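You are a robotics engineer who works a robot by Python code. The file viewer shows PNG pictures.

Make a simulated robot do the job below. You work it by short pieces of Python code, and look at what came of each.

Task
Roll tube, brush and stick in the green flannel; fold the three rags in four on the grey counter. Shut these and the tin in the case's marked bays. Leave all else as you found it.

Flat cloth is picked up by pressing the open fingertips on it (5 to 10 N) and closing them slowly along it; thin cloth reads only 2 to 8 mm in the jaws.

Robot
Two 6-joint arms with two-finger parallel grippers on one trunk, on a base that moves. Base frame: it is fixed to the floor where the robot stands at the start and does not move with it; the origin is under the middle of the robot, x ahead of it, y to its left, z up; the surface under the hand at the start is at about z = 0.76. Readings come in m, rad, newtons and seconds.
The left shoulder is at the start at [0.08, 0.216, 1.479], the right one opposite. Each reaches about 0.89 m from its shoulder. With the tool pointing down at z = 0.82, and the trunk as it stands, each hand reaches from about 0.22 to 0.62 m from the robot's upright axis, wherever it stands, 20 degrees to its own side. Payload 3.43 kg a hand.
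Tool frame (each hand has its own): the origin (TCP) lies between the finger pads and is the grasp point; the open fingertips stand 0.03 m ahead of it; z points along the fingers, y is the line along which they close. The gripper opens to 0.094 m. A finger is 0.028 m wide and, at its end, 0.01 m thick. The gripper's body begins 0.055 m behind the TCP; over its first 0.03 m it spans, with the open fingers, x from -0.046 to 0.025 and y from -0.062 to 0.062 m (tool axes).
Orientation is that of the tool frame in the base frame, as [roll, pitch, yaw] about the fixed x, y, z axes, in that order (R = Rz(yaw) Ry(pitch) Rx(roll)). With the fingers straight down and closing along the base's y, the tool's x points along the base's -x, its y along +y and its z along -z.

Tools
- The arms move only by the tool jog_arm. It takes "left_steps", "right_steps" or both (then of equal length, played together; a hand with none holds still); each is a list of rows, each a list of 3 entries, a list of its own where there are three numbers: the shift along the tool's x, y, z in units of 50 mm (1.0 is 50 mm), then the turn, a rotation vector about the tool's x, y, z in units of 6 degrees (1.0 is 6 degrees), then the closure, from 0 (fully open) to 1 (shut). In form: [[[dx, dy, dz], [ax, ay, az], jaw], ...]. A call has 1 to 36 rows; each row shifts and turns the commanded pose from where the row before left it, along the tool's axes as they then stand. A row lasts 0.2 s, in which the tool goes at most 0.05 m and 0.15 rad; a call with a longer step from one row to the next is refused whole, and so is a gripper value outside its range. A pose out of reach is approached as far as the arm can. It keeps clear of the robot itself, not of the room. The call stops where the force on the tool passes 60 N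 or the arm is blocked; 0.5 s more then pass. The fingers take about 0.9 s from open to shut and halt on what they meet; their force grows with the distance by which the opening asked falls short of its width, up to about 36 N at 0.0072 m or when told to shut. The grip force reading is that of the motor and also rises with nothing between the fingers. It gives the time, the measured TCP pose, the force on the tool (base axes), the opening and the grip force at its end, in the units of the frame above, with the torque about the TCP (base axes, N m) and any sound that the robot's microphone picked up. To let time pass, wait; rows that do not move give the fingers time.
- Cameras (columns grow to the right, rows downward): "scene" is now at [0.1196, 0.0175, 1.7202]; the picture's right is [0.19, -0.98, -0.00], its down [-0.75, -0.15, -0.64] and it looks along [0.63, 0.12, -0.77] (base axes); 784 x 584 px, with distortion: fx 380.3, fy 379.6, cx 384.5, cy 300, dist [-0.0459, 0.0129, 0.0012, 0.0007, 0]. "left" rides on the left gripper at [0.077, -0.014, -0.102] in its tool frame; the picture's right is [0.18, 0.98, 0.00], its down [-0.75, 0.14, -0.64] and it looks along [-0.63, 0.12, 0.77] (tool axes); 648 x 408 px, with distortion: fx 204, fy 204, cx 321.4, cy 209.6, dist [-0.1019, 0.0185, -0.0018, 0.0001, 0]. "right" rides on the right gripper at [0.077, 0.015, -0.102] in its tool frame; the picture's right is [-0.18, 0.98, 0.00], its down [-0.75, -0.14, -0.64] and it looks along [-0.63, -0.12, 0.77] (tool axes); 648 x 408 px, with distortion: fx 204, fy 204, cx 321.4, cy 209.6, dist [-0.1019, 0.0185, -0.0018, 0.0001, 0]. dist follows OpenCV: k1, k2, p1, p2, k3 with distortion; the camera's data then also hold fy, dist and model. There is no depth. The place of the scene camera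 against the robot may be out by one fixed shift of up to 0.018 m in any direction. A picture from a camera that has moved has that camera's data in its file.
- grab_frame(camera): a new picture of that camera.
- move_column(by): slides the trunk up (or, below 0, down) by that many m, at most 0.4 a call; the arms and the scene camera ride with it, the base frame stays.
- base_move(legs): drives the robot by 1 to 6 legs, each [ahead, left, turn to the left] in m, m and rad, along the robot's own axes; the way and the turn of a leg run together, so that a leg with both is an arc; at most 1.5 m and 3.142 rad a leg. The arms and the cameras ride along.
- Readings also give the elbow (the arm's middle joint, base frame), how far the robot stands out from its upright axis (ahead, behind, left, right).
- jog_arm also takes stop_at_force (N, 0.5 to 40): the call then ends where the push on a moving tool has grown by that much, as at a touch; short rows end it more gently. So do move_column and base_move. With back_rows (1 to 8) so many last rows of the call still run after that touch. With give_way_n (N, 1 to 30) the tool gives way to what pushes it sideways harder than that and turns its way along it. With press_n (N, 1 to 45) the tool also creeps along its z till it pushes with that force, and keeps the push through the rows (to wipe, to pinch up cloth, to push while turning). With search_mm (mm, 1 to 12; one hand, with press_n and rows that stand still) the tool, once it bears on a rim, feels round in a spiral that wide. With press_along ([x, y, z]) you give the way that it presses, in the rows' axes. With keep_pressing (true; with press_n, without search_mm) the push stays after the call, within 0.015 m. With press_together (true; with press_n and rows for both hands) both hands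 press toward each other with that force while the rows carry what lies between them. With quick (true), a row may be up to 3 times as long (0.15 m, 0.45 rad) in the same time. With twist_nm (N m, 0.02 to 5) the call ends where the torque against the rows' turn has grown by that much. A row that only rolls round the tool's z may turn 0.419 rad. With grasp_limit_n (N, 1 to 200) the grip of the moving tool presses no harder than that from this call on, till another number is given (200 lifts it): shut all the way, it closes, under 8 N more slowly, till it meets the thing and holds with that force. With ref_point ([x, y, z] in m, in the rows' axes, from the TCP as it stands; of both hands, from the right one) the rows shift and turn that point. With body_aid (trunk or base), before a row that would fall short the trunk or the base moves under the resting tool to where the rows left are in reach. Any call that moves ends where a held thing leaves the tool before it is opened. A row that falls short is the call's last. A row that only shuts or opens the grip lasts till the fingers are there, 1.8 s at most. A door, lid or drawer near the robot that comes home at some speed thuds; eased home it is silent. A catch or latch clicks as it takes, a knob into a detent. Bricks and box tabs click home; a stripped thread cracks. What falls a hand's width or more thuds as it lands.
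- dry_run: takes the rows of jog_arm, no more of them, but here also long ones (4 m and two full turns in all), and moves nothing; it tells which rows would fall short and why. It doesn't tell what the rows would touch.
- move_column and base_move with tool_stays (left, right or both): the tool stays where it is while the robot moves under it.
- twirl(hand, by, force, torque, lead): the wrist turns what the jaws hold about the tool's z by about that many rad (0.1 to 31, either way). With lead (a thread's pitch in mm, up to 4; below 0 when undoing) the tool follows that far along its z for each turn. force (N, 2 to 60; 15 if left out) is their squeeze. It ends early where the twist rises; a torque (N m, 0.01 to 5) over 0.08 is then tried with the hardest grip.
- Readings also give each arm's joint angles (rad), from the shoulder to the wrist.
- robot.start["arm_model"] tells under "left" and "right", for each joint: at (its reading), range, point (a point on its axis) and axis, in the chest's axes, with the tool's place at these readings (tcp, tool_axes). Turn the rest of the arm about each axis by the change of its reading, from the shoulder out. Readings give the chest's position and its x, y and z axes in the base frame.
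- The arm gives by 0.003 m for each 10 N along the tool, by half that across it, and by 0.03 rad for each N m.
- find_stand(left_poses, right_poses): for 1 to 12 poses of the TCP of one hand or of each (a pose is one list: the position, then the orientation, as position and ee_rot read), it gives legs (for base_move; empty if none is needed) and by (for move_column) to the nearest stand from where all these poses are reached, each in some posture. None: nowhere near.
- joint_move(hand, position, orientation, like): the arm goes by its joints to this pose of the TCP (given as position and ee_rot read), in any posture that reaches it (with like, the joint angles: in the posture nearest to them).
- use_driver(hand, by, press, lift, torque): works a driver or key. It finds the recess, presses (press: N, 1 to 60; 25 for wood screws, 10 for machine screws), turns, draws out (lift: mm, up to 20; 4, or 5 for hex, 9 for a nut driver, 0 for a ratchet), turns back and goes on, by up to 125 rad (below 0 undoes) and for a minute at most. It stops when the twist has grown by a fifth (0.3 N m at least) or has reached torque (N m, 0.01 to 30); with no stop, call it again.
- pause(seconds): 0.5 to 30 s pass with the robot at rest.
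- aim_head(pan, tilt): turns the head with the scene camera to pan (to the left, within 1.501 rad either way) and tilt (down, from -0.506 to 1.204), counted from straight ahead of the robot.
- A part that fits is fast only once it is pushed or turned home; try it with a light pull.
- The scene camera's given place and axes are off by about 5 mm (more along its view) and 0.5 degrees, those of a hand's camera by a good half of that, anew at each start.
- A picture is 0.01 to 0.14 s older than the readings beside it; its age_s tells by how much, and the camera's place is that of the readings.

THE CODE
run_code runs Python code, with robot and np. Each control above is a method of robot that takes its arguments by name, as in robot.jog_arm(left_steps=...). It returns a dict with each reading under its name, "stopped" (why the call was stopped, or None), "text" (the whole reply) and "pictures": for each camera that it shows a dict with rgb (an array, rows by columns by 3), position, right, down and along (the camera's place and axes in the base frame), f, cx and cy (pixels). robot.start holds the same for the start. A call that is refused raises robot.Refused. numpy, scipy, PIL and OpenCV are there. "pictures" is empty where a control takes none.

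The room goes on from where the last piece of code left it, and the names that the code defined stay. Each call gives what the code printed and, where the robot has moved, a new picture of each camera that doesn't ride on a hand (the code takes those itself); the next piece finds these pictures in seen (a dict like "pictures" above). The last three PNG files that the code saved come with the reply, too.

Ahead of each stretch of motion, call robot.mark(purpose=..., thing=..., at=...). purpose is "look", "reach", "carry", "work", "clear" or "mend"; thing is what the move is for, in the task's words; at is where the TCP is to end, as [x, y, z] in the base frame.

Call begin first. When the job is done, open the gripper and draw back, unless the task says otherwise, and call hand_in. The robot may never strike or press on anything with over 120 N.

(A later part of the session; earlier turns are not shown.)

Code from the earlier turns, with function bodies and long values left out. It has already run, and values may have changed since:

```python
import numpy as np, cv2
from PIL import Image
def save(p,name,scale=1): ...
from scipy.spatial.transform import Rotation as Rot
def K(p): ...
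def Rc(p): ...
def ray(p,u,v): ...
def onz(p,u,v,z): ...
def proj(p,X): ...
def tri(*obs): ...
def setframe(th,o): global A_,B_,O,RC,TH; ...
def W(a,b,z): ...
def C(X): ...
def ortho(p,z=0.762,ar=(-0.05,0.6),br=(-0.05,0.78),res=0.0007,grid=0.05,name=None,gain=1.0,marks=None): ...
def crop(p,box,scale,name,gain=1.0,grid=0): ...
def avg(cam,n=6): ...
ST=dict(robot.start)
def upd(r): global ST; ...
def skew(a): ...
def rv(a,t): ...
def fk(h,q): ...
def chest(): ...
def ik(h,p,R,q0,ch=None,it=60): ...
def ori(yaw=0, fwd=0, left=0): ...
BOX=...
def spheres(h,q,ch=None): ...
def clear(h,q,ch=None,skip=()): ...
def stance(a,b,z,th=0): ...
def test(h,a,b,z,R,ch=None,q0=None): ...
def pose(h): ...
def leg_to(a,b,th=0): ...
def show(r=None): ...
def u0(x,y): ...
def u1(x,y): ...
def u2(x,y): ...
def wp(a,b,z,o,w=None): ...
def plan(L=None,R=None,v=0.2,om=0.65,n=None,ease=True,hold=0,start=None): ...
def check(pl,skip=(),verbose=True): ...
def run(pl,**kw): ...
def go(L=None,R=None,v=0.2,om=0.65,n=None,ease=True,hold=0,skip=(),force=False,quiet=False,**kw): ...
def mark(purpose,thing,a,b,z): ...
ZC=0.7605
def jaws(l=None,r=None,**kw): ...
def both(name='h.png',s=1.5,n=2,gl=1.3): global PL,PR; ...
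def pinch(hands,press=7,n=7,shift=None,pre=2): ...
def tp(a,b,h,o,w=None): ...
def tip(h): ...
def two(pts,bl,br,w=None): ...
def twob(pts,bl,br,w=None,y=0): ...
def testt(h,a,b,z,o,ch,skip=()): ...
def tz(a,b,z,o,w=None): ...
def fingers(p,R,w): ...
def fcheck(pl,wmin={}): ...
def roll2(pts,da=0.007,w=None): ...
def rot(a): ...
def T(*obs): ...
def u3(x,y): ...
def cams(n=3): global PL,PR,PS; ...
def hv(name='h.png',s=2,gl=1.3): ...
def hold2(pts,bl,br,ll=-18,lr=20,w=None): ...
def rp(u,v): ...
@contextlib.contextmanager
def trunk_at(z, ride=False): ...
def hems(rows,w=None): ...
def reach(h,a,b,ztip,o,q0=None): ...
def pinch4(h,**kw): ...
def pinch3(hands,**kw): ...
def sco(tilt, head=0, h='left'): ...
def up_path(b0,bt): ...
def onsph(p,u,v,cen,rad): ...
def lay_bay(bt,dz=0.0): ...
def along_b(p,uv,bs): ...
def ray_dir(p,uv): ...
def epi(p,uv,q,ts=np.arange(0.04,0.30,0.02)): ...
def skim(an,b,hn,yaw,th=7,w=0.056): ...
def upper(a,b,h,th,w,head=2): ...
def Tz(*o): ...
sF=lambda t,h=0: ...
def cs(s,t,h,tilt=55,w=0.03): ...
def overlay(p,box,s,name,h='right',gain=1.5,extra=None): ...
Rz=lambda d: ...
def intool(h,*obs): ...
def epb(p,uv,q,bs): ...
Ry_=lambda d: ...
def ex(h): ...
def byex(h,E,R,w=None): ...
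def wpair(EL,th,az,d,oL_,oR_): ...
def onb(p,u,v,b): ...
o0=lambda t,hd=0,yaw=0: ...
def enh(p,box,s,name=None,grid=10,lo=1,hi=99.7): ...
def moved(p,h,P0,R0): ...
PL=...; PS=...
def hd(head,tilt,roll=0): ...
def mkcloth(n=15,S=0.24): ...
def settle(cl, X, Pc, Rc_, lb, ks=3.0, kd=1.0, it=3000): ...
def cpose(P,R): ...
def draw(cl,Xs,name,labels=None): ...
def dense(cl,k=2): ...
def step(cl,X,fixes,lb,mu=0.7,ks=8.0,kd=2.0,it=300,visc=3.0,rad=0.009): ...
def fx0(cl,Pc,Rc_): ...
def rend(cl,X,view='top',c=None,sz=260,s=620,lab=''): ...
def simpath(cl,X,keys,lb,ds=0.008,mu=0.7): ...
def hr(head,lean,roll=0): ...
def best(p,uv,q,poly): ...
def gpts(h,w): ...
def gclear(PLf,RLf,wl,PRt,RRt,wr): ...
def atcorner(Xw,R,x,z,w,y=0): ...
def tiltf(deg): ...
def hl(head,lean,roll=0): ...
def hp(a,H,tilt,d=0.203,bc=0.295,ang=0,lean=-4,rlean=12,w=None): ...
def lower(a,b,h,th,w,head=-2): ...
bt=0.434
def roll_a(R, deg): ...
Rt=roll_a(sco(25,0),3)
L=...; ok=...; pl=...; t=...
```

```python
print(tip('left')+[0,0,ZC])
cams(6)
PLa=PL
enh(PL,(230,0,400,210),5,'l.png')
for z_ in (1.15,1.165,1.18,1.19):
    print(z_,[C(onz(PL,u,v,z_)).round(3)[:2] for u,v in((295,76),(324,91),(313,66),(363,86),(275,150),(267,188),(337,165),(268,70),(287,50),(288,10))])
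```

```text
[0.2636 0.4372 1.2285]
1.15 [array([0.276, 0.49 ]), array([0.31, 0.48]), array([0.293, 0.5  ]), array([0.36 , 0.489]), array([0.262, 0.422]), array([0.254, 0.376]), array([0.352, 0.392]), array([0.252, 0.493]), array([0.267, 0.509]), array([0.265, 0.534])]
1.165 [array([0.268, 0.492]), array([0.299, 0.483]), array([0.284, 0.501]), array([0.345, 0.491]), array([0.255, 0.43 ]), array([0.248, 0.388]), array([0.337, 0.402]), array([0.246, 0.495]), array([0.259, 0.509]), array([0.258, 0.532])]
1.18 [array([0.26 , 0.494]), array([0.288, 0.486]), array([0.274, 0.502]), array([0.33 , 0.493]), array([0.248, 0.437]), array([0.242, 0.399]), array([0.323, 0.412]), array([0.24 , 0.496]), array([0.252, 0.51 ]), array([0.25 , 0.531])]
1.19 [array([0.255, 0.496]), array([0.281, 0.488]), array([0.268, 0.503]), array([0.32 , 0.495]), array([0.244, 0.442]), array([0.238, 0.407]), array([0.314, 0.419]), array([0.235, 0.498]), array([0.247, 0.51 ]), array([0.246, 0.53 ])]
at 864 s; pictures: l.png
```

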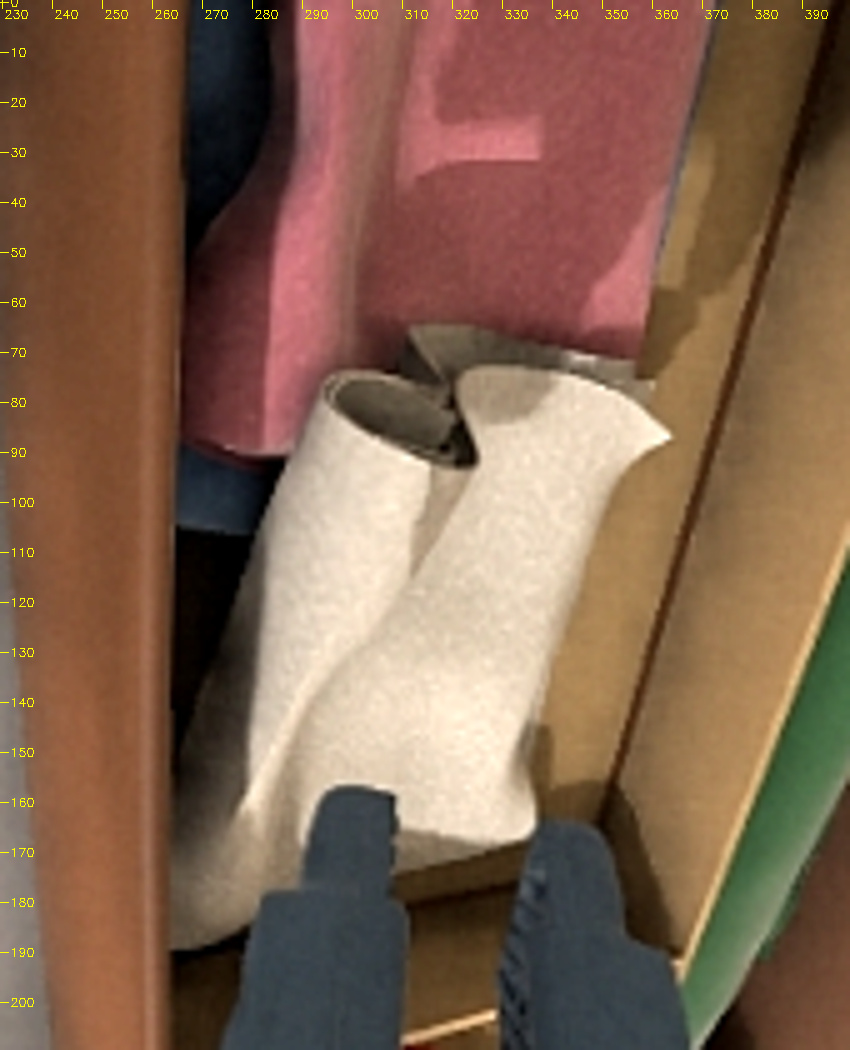

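```python
bp=0.538
mark('work','pink rag',0.271,bp,1.162)
L=[tz(0.285,0.485,1.228,sco(32,0),0.008),tz(0.302,bp-0.008,1.205,sco(26.5,0),0.0),tz(0.300,bp,1.180,sco(22.5,0)),tz(0.283,bp,1.173,sco(22.5,0)),tz(0.272,bp,1.170,sco(22.5,0)),tz(0.271,bp,1.161,sco(21.5,0))]
pl=plan(L=L,v=0.07)
ok=check(pl)
t=robot.dry_run(left_steps=pl['left']['rows'])['text']; print(t)
print(BOX)
```

```text
left rows 14 ikerr 0.0001@11 clear (0.03, 'body-cfront', 14) dq 0.06 qend [ 0.01  0.41  1.93  0.01 -1.96 -1.58]
arm-arm (0.297, 'upper', 'upper', 0)
every row is in reach
{'shelf': ([0.198, -0.9, 1.1059999999999999], [0.6, 0.8, 1.13]), 'wall': ([0.53, -1, 0], [1, 1, 2]), 'lwall': ([-2, 0.715, 0], [1, 1, 2]), 'handle': ([-0.23, 0.655, 1.0], [-0.07, 0.72, 1.04]), 'lid': ([0.49, 0.25, 1.2], [0.53, 0.612, 1.49]), 'counter': ([0, -1, 0.72], [0.6, 0.8, 0.7605]), 'cfront': ([0.224, 0.25, 1.13], [0.232, 0.612, 1.204]), 'cback': ([0.476, 0.25, 1.13], [0.484, 0.612, 1.204]), 'cright': ([0.224, 0.25, 1.13], [0.486, 0.259, 1.204]), 'cleft': ([0.224, 0.604, 1.13], [0.486, 0.612, 1.204]), 'cdiv': ([0.388, 0.25, 1.13], [0.394, 0.612, 1.183]), 'cdiv2': ([0.224, 0.356, 1.13], [0.397, 0.362, 1.183]), 'brk1': ([0.22, 0.0, 1.088], [0.6, 0.06, 1.13]), 'brk2': ([0.22, 0.65, 1.088], [0.6, 0.71, 1.13])}
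at 864 s; pictures: scene
```

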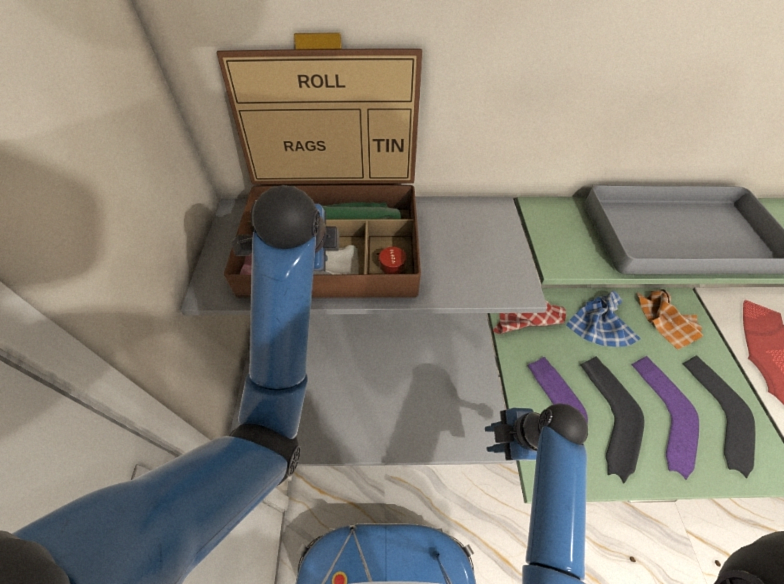

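```python
P_,R_=pose('left')
def onx(p,u,v,x=0.014):
    o,d=ray(p,u,v); o=R_.T@(o-P_); d=R_.T@d; return (o+d*(x-o[0])/d[0]).round(4)
print([onx(PLa,u,v) for u,v in((292,160),(290,177),(281,178),(275,210),(269,236),(264,237))])
L=[tz(0.285,0.485,1.228,sco(32,0),0.008),tz(0.302,bp-0.008,1.205,sco(26.5,0),0.0),tz(0.300,bp,1.180,sco(22.5,0))]
go(L=L,v=0.09)
cams(4)
Image.fromarray(PL['rgb']).resize((1296,816),Image.LANCZOS).save('l.png')
enh(PS,(225,215,375,295),7,'s.png')
```

```text
[array([ 0.014 , -0.0219,  0.0212]), array([ 0.014 , -0.0206, -0.    ]), array([ 0.014 , -0.0255, -0.0026]), array([ 0.014 , -0.024 , -0.0304]), array([ 0.014 , -0.0236, -0.0465]), array([ 0.014 , -0.0254, -0.0474])]
left rows 9 ikerr 0.0001@9 clear (0.035, 'body-cfront', 9) dq 0.05 qend [ 0.01  0.5   1.85  0.01 -1.95 -1.58]
arm-arm (0.297, 'upper', 'upper', 0)
t=866.0 stopped=None
 left C=[0.2886 0.5388 1.2074] w=0.0000 gf=28.2 F=[-0.9  1.   3.2]
 right C=[0.0252 0.0766 0.8985] w=0.0308 gf=0.0 F=[-2.   0.6 -1.1]
 chest [-0.327  0.316  1.503]
 left joints allow a turn about the tool's z of: [1.396, -4.538]
at 866 s; pictures: scene, l.png, s.png
```

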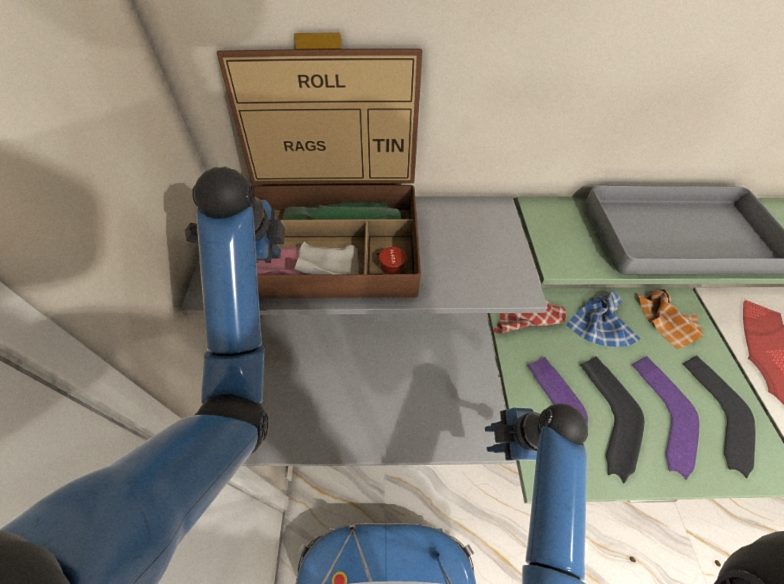

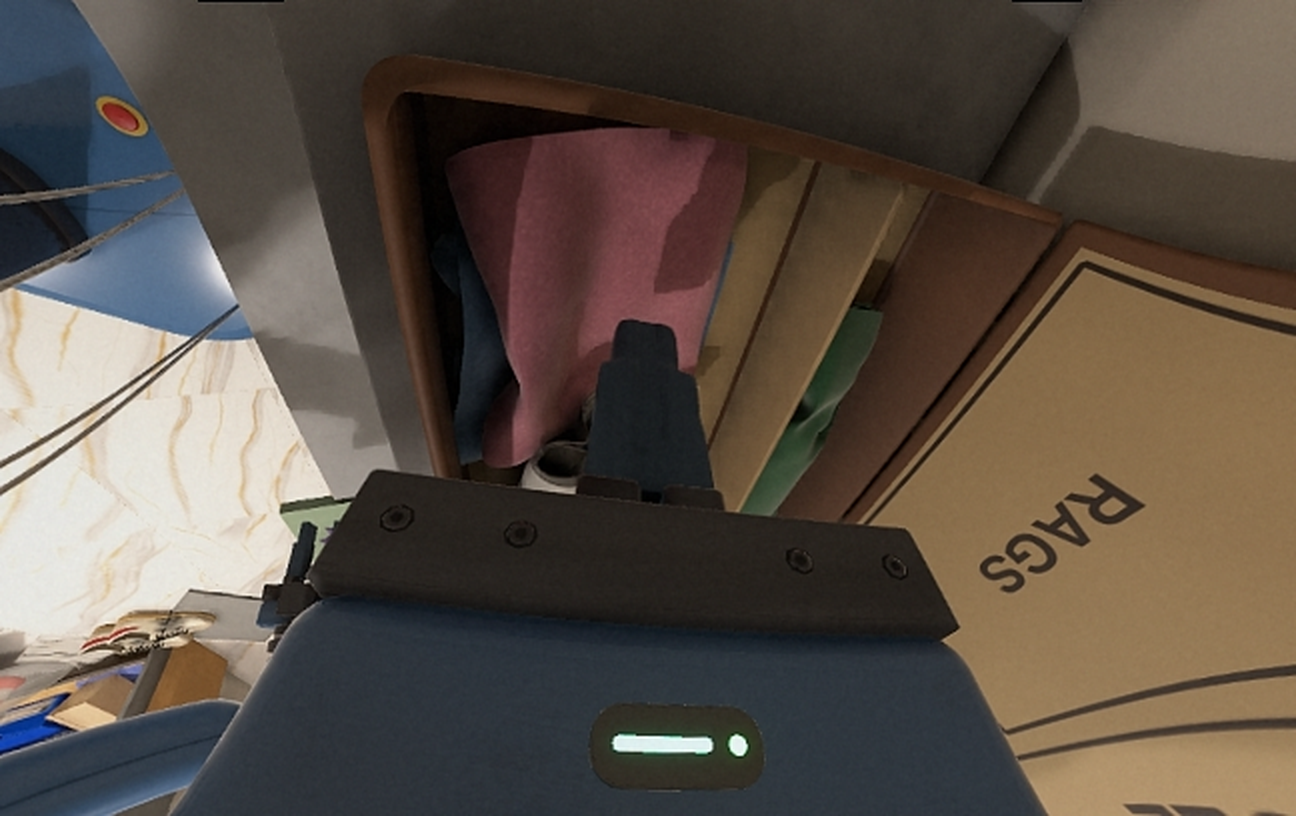

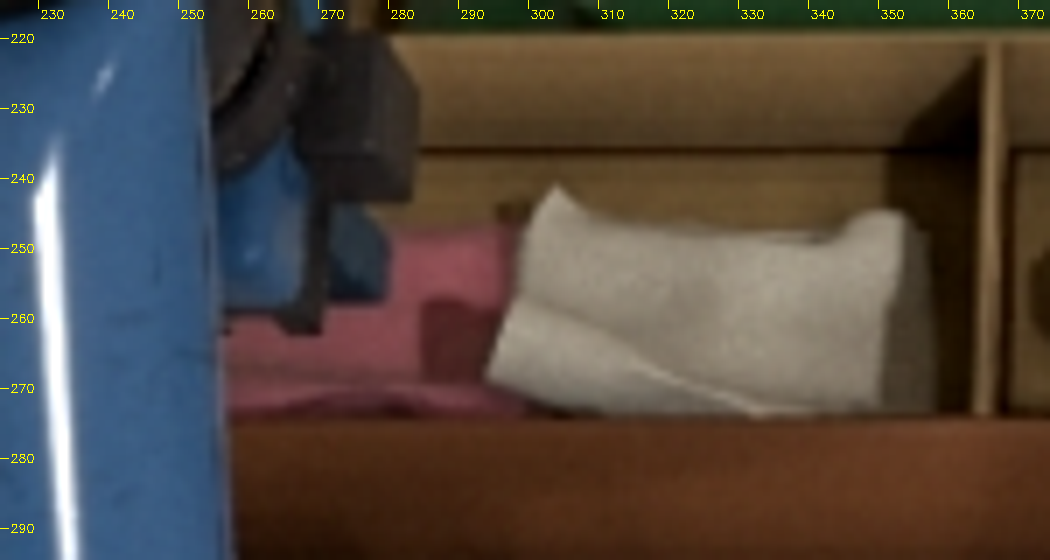

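```python
L=[tz(0.284,bp,1.174,sco(22.5,0)),tz(0.272,bp,1.171,sco(22.5,0)),tz(0.2685,bp,1.158,sco(21.3,0))]
pl=plan(L=L,v=0.04)
ok=check(pl)
t=robot.dry_run(left_steps=pl['left']['rows'])['text']; print(t)
if ok and 'every row' in t:
    r=run(pl,stop_at_force=7); show(); print(tip('left')+[0,0,ZC])
    cams(4)
    enh(PL,(220,40,420,260),4.5,'l.png')
    enh(PS,(225,215,375,295),7,'s.png')
```

```text
left rows 7 ikerr 0.0001@2 clear (0.029, 'body-cfront', 7) dq 0.03 qend [ 0.01  0.4   1.93  0.01 -1.96 -1.58]
arm-arm (0.31, 'upper', 'upper', 2)
every row is in reach
t=868.3 stopped=None
 left C=[0.2574 0.5377 1.1863] w=0.0000 gf=27.6 F=[0.1 0.2 3.3]
 right C=[0.0251 0.0765 0.8985] w=0.0308 gf=0.0 F=[-2.   0.6 -1. ]
 chest [-0.328  0.316  1.503]
 left joints allow a turn about the tool's z of: [1.396, -4.538]
[0.2683 0.5379 1.1584]
at 868 s; pictures: scene, l.png, s.png
```

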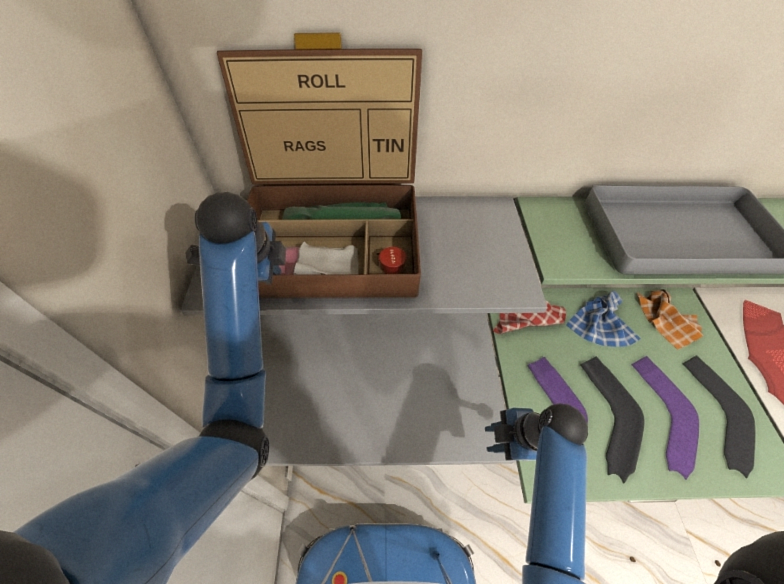

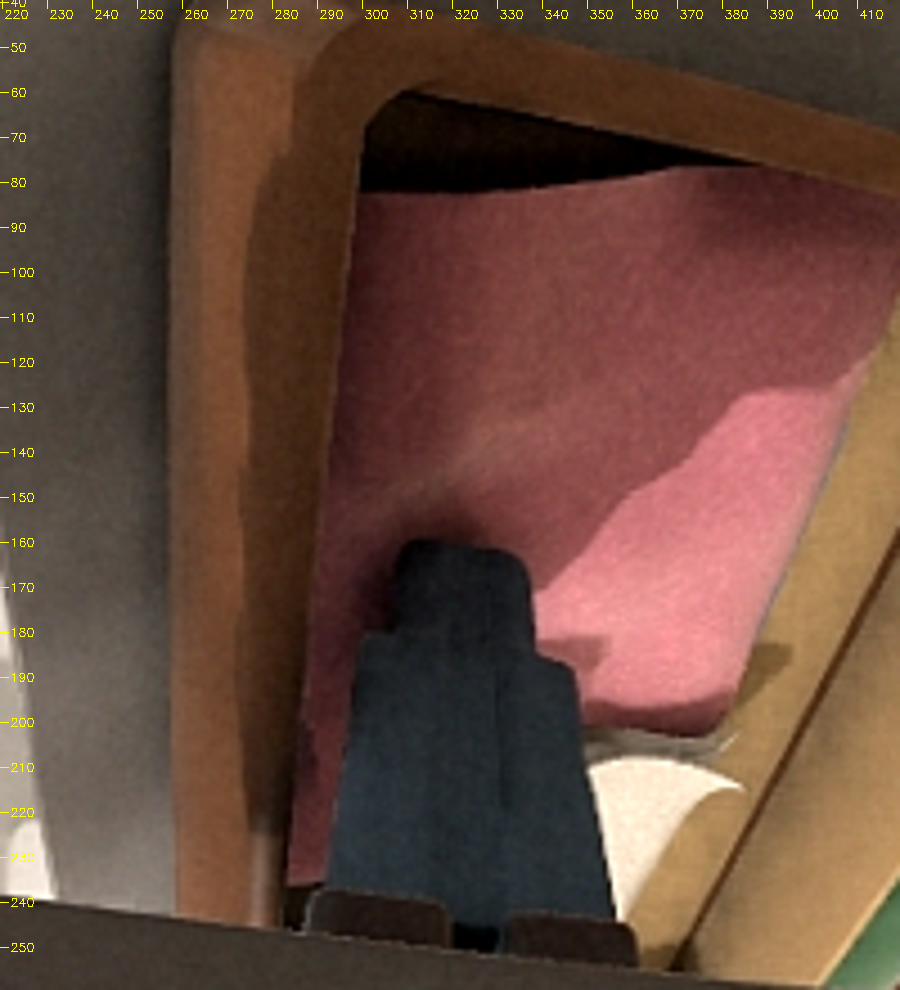

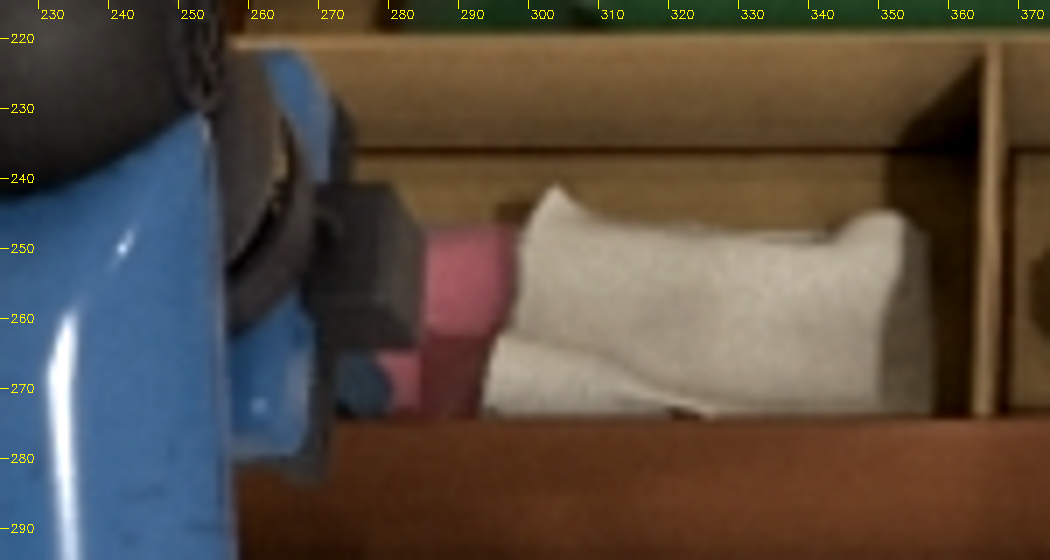

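```python
bw=0.476
mark('work','white rag',0.269,bw,1.163)
L=[tz(0.275,bp,1.185,sco(25,0)),tz(0.295,0.52,1.207,sco(27.5,0)),tz(0.306,0.488,1.203,sco(26,0)),tz(0.304,bw,1.190,sco(24,0))]
pl=plan(L=L,v=0.08)
ok=check(pl)
t=robot.dry_run(left_steps=pl['left']['rows'])['text']; print(t)
if ok and 'every row' in t:
    r=run(pl); show(); print(tip('left')+[0,0,ZC])
    cams(4)
    Image.fromarray(PL['rgb']).resize((1296,816),Image.LANCZOS).save('l.png')
    enh(PS,(225,215,375,295),7,'s.png')
```

```text
left rows 8 ikerr 0.0001@8 clear (0.029, 'body-cfront', 0) dq 0.04 qend [-0.12  0.51  1.85 -0.05 -1.94 -1.48]
arm-arm (0.306, 'upper', 'upper', 8)
every row is in reach
t=870.4 stopped=None
 left C=[0.2917 0.4756 1.2171] w=0.0000 gf=28.3 F=[-0.9  1.9  3.2]
 right C=[0.025  0.0766 0.8985] w=0.0308 gf=0.1 F=[-2.1  0.5 -1. ]
 chest [-0.328  0.316  1.503]
 left joints allow a turn about the tool's z of: [1.396, -4.363]
[0.3039 0.4756 1.1897]
at 870 s; pictures: scene, l.png, s.png
```

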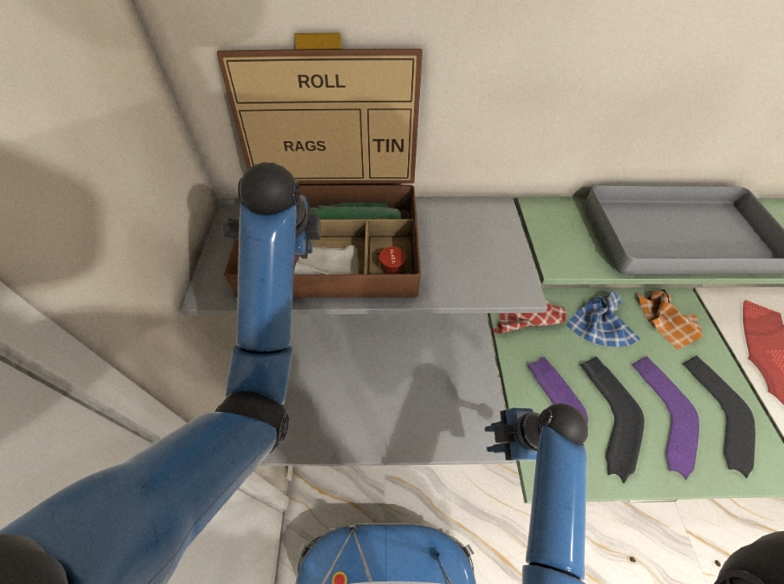

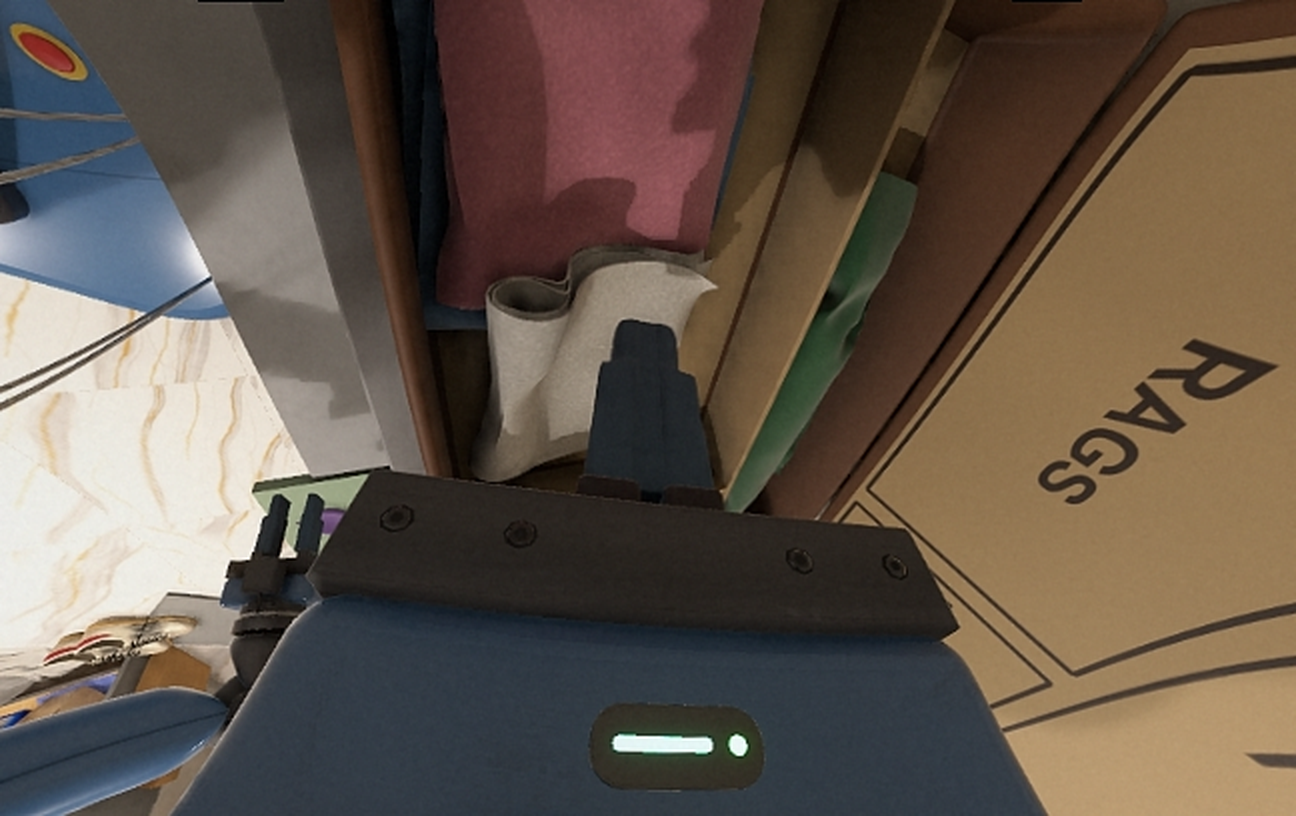

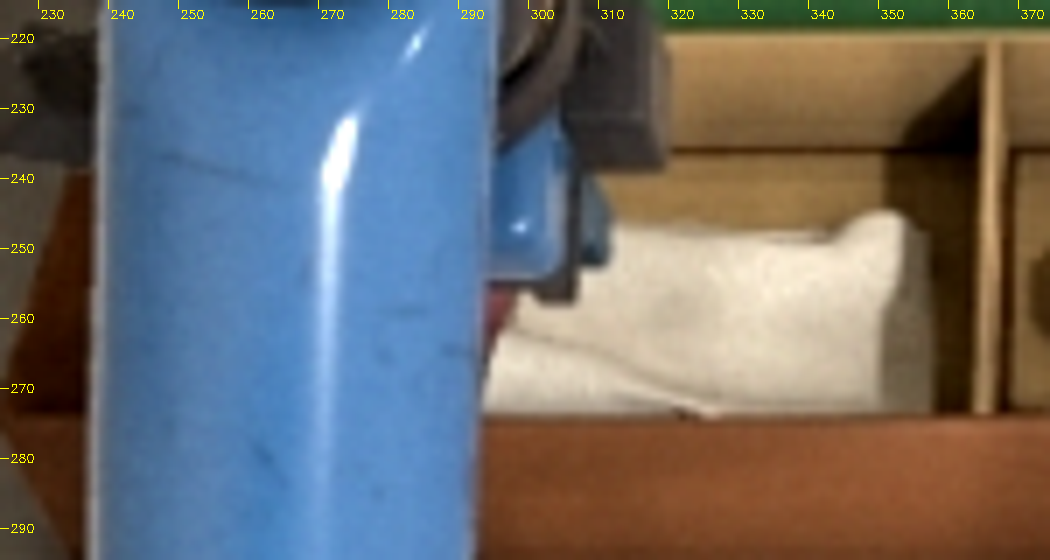

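```python
L=[tz(0.300,bw,1.178,sco(22.5,0)),tz(0.284,bw,1.174,sco(22.5,0)),tz(0.272,bw,1.171,sco(22.5,0)),tz(0.2685,bw,1.159,sco(21.3,0))]
pl=plan(L=L,v=0.04)
ok=check(pl)
t=robot.dry_run(left_steps=pl['left']['rows'])['text']; print(t)
if ok and 'every row' in t:
    r=run(pl); show(); print(tip('left')+[0,0,ZC])
    cams(3); enh(PL,(220,40,420,260),4.5,'l0.png')
    mark('clear','white rag',0.29,bw-0.01,1.25)
    L=[tz(0.275,bw,1.185,sco(25,0)),tz(0.288,bw-0.004,1.215,sco(30,0)),tz(0.297,bw-0.012,1.250,sco(36,0))]
    pl=plan(L=L,v=0.09)
    ok=check(pl)
    t=robot.dry_run(left_steps=pl['left']['rows'])['text']; print(t)
    if ok and 'every row' in t:
        r=run(pl); show()
        cams(4)
        Image.fromarray(PL['rgb']).resize((1296,816),Image.LANCZOS).save('l.png')
        enh(PS,(225,215,375,295),7,'s.png')
```

```text
left rows 8 ikerr 0.0001@4 clear (0.03, 'body-cfront', 8) dq 0.03 qend [-0.13  0.41  1.92 -0.05 -1.96 -1.47]
arm-arm (0.304, 'upper', 'upper', 6)
every row is in reach
t=872.4 stopped=None
 left C=[0.258  0.4757 1.1865] w=0.0000 gf=28.4 F=[ 0.4 -0.2  3.5]
 right C=[0.0252 0.0766 0.8984] w=0.0308 gf=0.0 F=[-2.1  0.5 -1. ]
 chest [-0.327  0.316  1.503]
 left joints allow a turn about the tool's z of: [1.396, -4.363]
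[0.2688 0.4757 1.1585]
left rows 7 ikerr 0.0001@1 clear (0.029, 'body-cfront', 0) dq 0.03 qend [-0.17  0.49  2.05 -0.1  -1.91 -1.47]
arm-arm (0.303, 'upper', 'upper', 7)
every row is in reach
t=874.2 stopped=None
 left C=[0.2792 0.4635 1.274 ] w=0.0000 gf=27.9 F=[-1.4 -0.1  1. ]
 right C=[0.0252 0.0765 0.8984] w=0.0308 gf=0.1 F=[-2.   0.6 -1. ]
 chest [-0.327  0.316  1.503]
 left joints allow a turn about the tool's z of: [1.396, -4.363]
at 874 s; pictures: scene, l0.png, l.png, s.png
```

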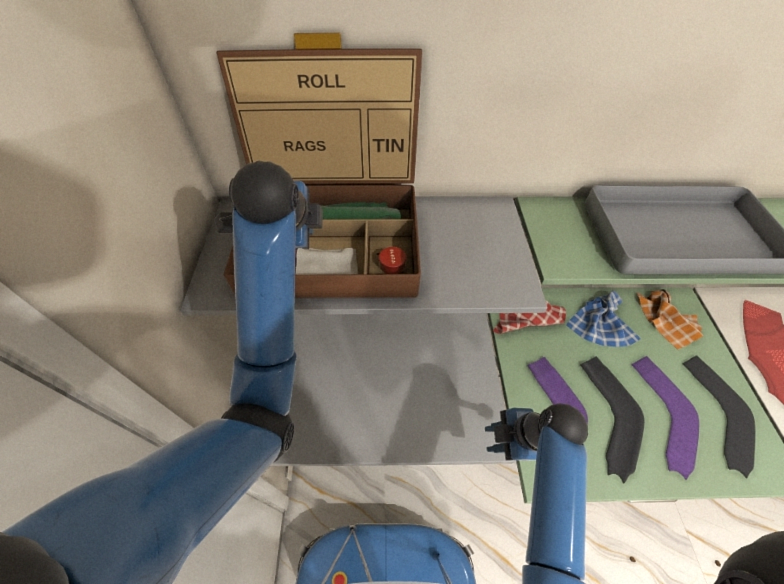

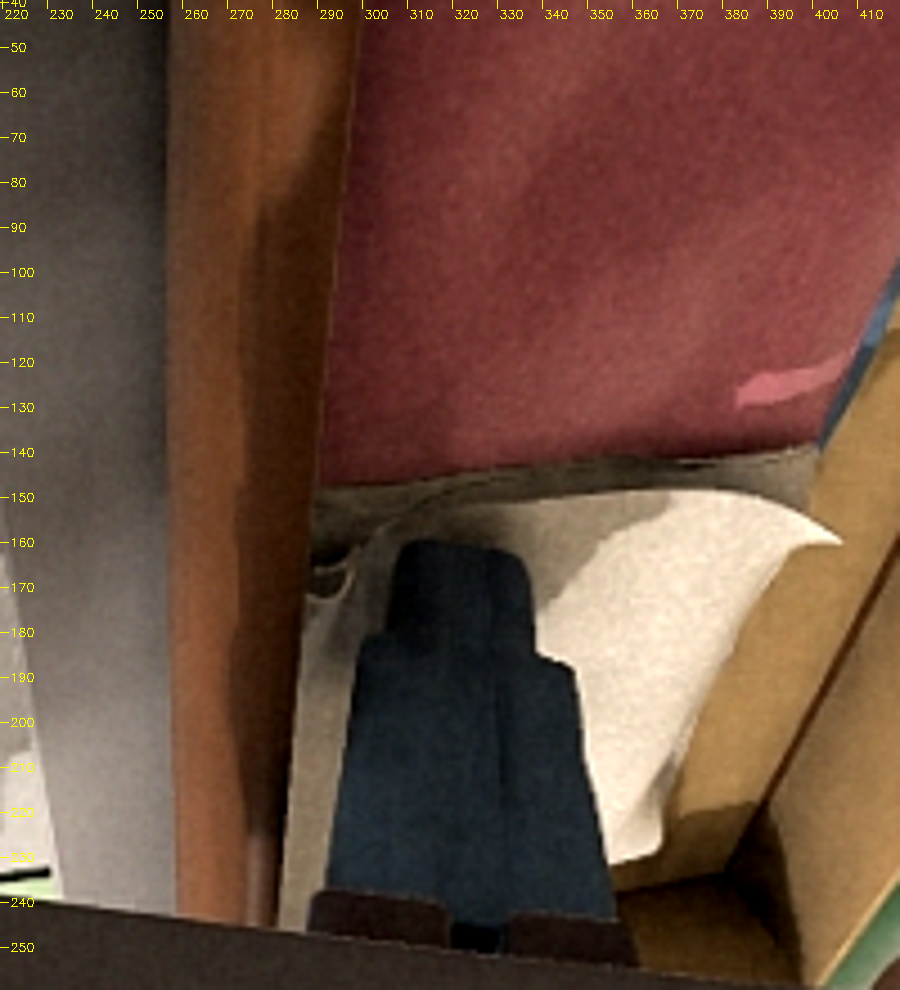

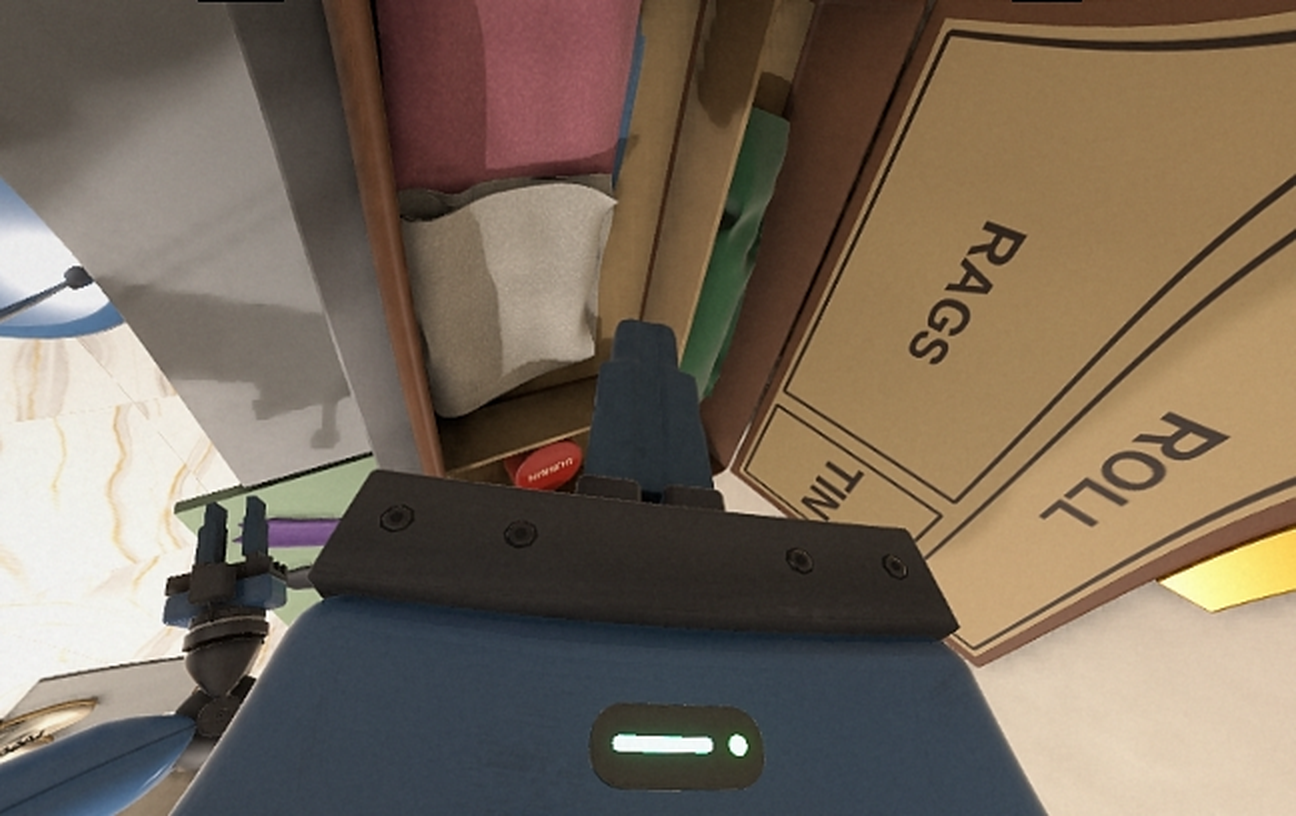

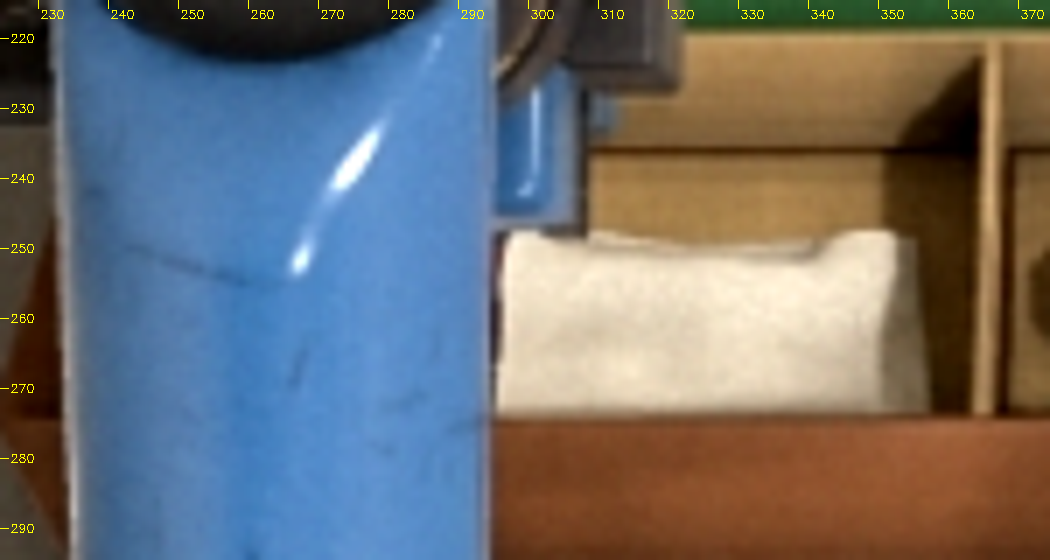

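```python
PLb=PL; PSb=PS
enh(PS,(280,20,360,70),12,'s.png')
enh(PL,(540,240,648,340),9,'l.png')
q0=np.array(ST['left_joint angles'])
Hn=np.array([0.488,1.203])
for yaw in (-90,0,-180):
  print('yaw',yaw, (RC.T@ori(yaw,60,0)).round(2).T.tolist())
  for ang in (97,80,60,40,20,0):
    a_=Hn[0]-0.277*np.cos(np.radians(ang)); z_=Hn[1]+0.277*np.sin(np.radians(ang))
    s=''
    for t_ in (30,40,45,50,55,60,70,80,90,110,130,150):
        p,R,_=tz(a_,0.432,z_,ori(yaw,t_,0))
        best=None
        for qs in (q0, np.array([-0.2,0.5,0,1.8,0,-1.0,q0[6]+np.radians(-(yaw+90))]),np.array([-0.2,0.5,0,1.8,0,-1.0,q0[6]+np.radians((yaw+90))])):
            q=qs.copy()
            for k in range(4): q,e=ik('left',p,R,q)
            if best is None or e<best[1]: best=(q,e)
        q,e=best
        s+=' %d:%s'%(t_,('%.2f'%q[5]) if e<0.002 else '--')
    print(ang,round(a_,3),round(z_,3),s)
```

```text
yaw -90 [[-0.0, 1.0, -0.0], [0.5, 0.0, 0.87], [0.87, -0.0, -0.5]]
97 0.522 1.478  30:-1.47 40:-1.60 45:-1.57 50:-1.53 55:-1.47 60:-1.40 70:-1.23 80:-1.03 90:-0.79 110:-0.27 130:-0.44 150:--
80 0.44 1.476  30:-1.98 40:-1.91 45:-1.85 50:-1.79 55:-1.72 60:-1.64 70:-1.45 80:-1.22 90:-0.97 110:-0.42 130:-0.27 150:0.87
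60 0.349 1.443  30:-- 40:-- 45:-- 50:-1.98 55:-1.90 60:-1.81 70:-1.59 80:-1.34 90:-1.06 110:-0.48 130:-0.26 150:0.77
40 0.276 1.381  30:-- 40:-- 45:-- 50:-- 55:-1.93 60:-1.82 70:-1.56 80:-1.27 90:-0.97 110:-0.40 130:-0.39 150:0.87
20 0.228 1.298  30:-- 40:-- 45:-1.99 50:-1.88 55:-1.75 60:-1.62 70:-1.33 80:-1.03 90:-0.73 110:-0.35 130:-0.63 150:1.10
0 0.211 1.203  30:-- 40:-1.81 45:-1.69 50:-1.57 55:-1.43 60:-1.29 70:-1.01 80:-0.73 90:-0.51 110:-0.49 130:-0.91 150:1.43
yaw 0 [[-0.5, 0.0, -0.87], [0.0, 1.0, 0.0], [0.87, -0.0, -0.5]]
97 0.522 1.478  30:-1.47 40:-1.60 45:-1.57 50:-1.53 55:-1.47 60:-1.40 70:-1.23 80:-1.03 90:-0.79 110:-0.27 130:0.44 150:--
80 0.44 1.476  30:-1.98 40:-1.91 45:-1.85 50:-1.79 55:-1.72 60:-1.64 70:-1.45 80:-1.22 90:-0.97 110:-0.42 130:-0.27 150:0.87
60 0.349 1.443  30:-- 40:-- 45:-- 50:-1.98 55:-1.90 60:-1.81 70:-1.59 80:-1.34 90:-1.06 110:-0.48 130:-0.26 150:0.77
40 0.276 1.381  30:-- 40:-- 45:-- 50:-- 55:-1.93 60:-1.82 70:-1.56 80:-1.27 90:-0.97 110:-0.40 130:-0.39 150:0.87
20 0.228 1.298  30:-- 40:-- 45:-1.99 50:-1.88 55:-1.75 60:-1.62 70:-1.33 80:-1.03 90:-0.73 110:-0.35 130:0.63 150:1.10
0 0.211 1.203  30:-- 40:-1.81 45:-1.69 50:-1.57 55:-1.43 60:-1.29 70:-1.01 80:-0.73 90:-0.51 110:-0.49 130:0.91 150:1.42
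yaw -180 [[0.5, 0.0, 0.87], [-0.0, -1.0, 0.0], [0.87, -0.0, -0.5]]
97 0.522 1.478  30:-1.47 40:-- 45:-- 50:-- 55:-- 60:-- 70:-- 80:-1.03 90:-0.79 110:-0.27 130:-0.44 150:--
80 0.44 1.476  30:-- 40:-- 45:-- 50:-- 55:-- 60:-- 70:-- 80:-- 90:-0.97 110:-0.42 130:-0.27 150:--
60 0.349 1.443  30:-- 40:-- 45:-- 50:-- 55:-- 60:-- 70:-- 80:-- 90:-1.06 110:-0.48 130:-0.26 150:--
40 0.276 1.381  30:-- 40:-- 45:-- 50:-- 55:-- 60:-- 70:-- 80:-1.27 90:-0.97 110:-0.40 130:-0.39 150:--
20 0.228 1.298  30:-- 40:-- 45:-- 50:-1.88 55:-1.75 60:-1.62 70:-1.33 80:-1.03 90:-0.73 110:-0.35 130:-0.63 150:--
0 0.211 1.203  30:-- 40:-1.81 45:-1.69 50:-1.57 55:-1.43 60:-1.29 70:-1.01 80:-0.73 90:-0.51 110:-0.49 130:-0.91 150:--
at 874 s; pictures: s.png, l.png
```

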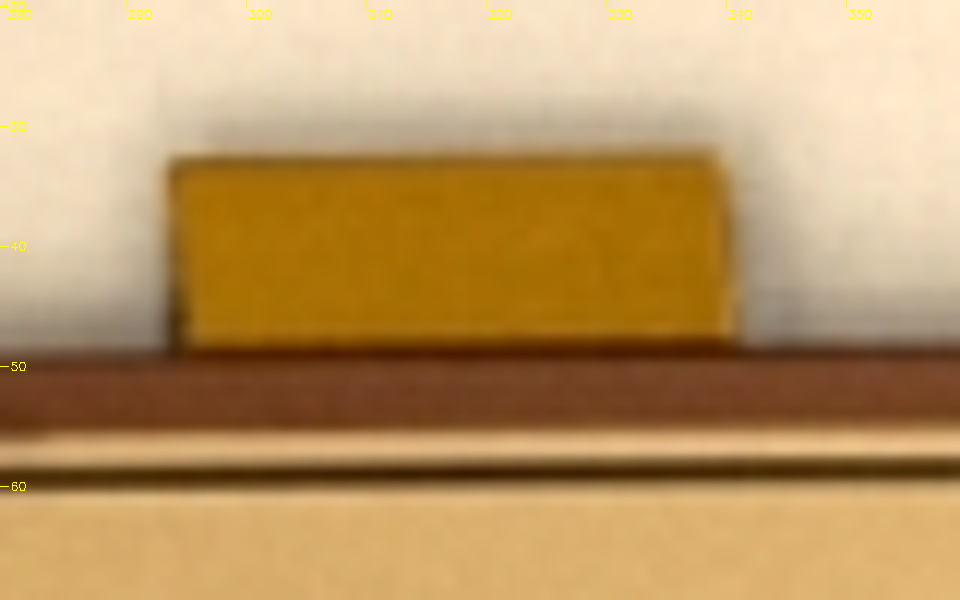

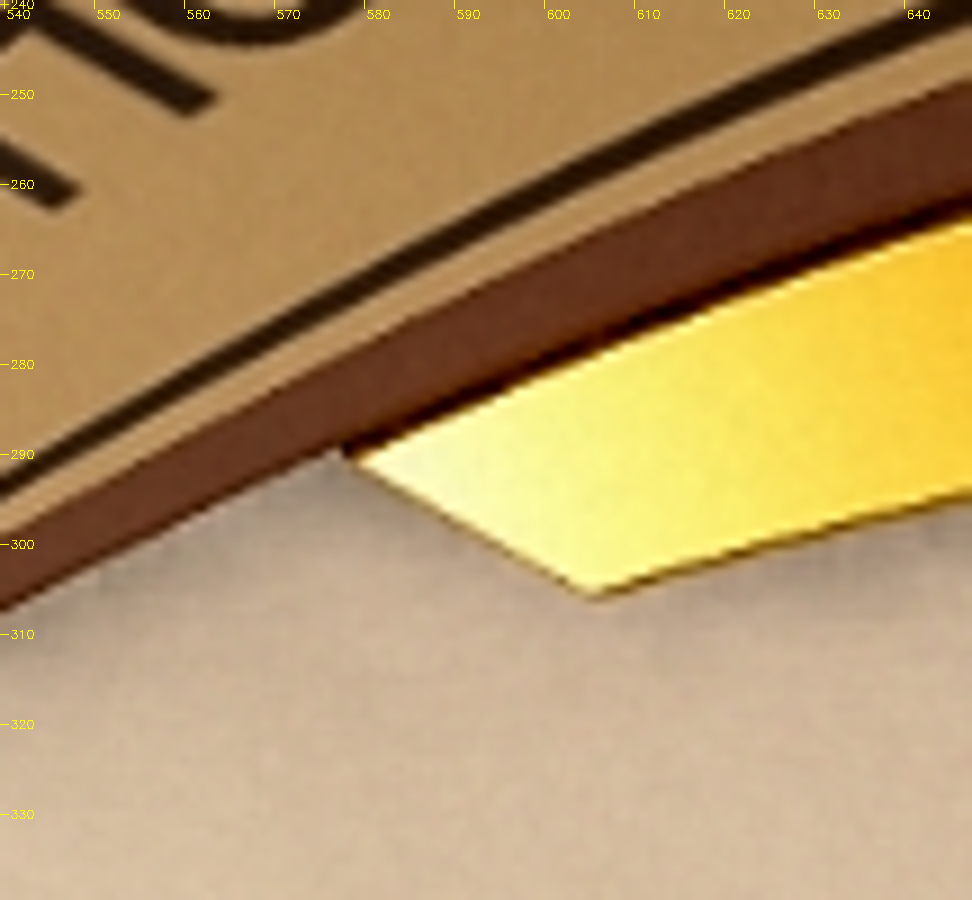

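```python
mark('reach','case lid',0.47,0.432,1.49)
L=[tz(0.325,0.452,1.325,sco(49,0),0.015),tz(0.39,0.44,1.425,sco(54,0),0.035),tz(0.462,0.432,1.485,sco(48,0),0.04)]
pl=plan(L=L,v=0.16)
ok=check(pl)
t=robot.dry_run(left_steps=pl['left']['rows'])['text']; print(t)
if ok and 'every row' in t:
    r=run(pl); show()
    cams(6); PLc=PL
    Image.fromarray(PL['rgb']).resize((1296,816),Image.LANCZOS).save('l.png')
    Image.fromarray(PS['rgb'][150:330,200:440]).resize((1200,900),Image.LANCZOS).save('s.png')
```

```text
left rows 11 ikerr 0.0000@9 clear (0.086, 'body-cfront', 0) dq 0.14 qend [-0.19  1.16  1.43 -0.14 -1.76 -1.47]
arm-arm (0.301, 'upper', 'upper', 4)
every row is in reach
t=877.0 stopped=None
 left C=[0.4387 0.4329 1.5056] w=0.0412 gf=0.1 F=[-3.2  0.8  2.5]
 right C=[0.0252 0.0766 0.8985] w=0.0308 gf=0.1 F=[-2.   0.6 -1. ]
 chest [-0.327  0.316  1.503]
 left joints allow a turn about the tool's z of: [1.396, -4.363]
at 877 s; pictures: scene, l.png, s.png
```

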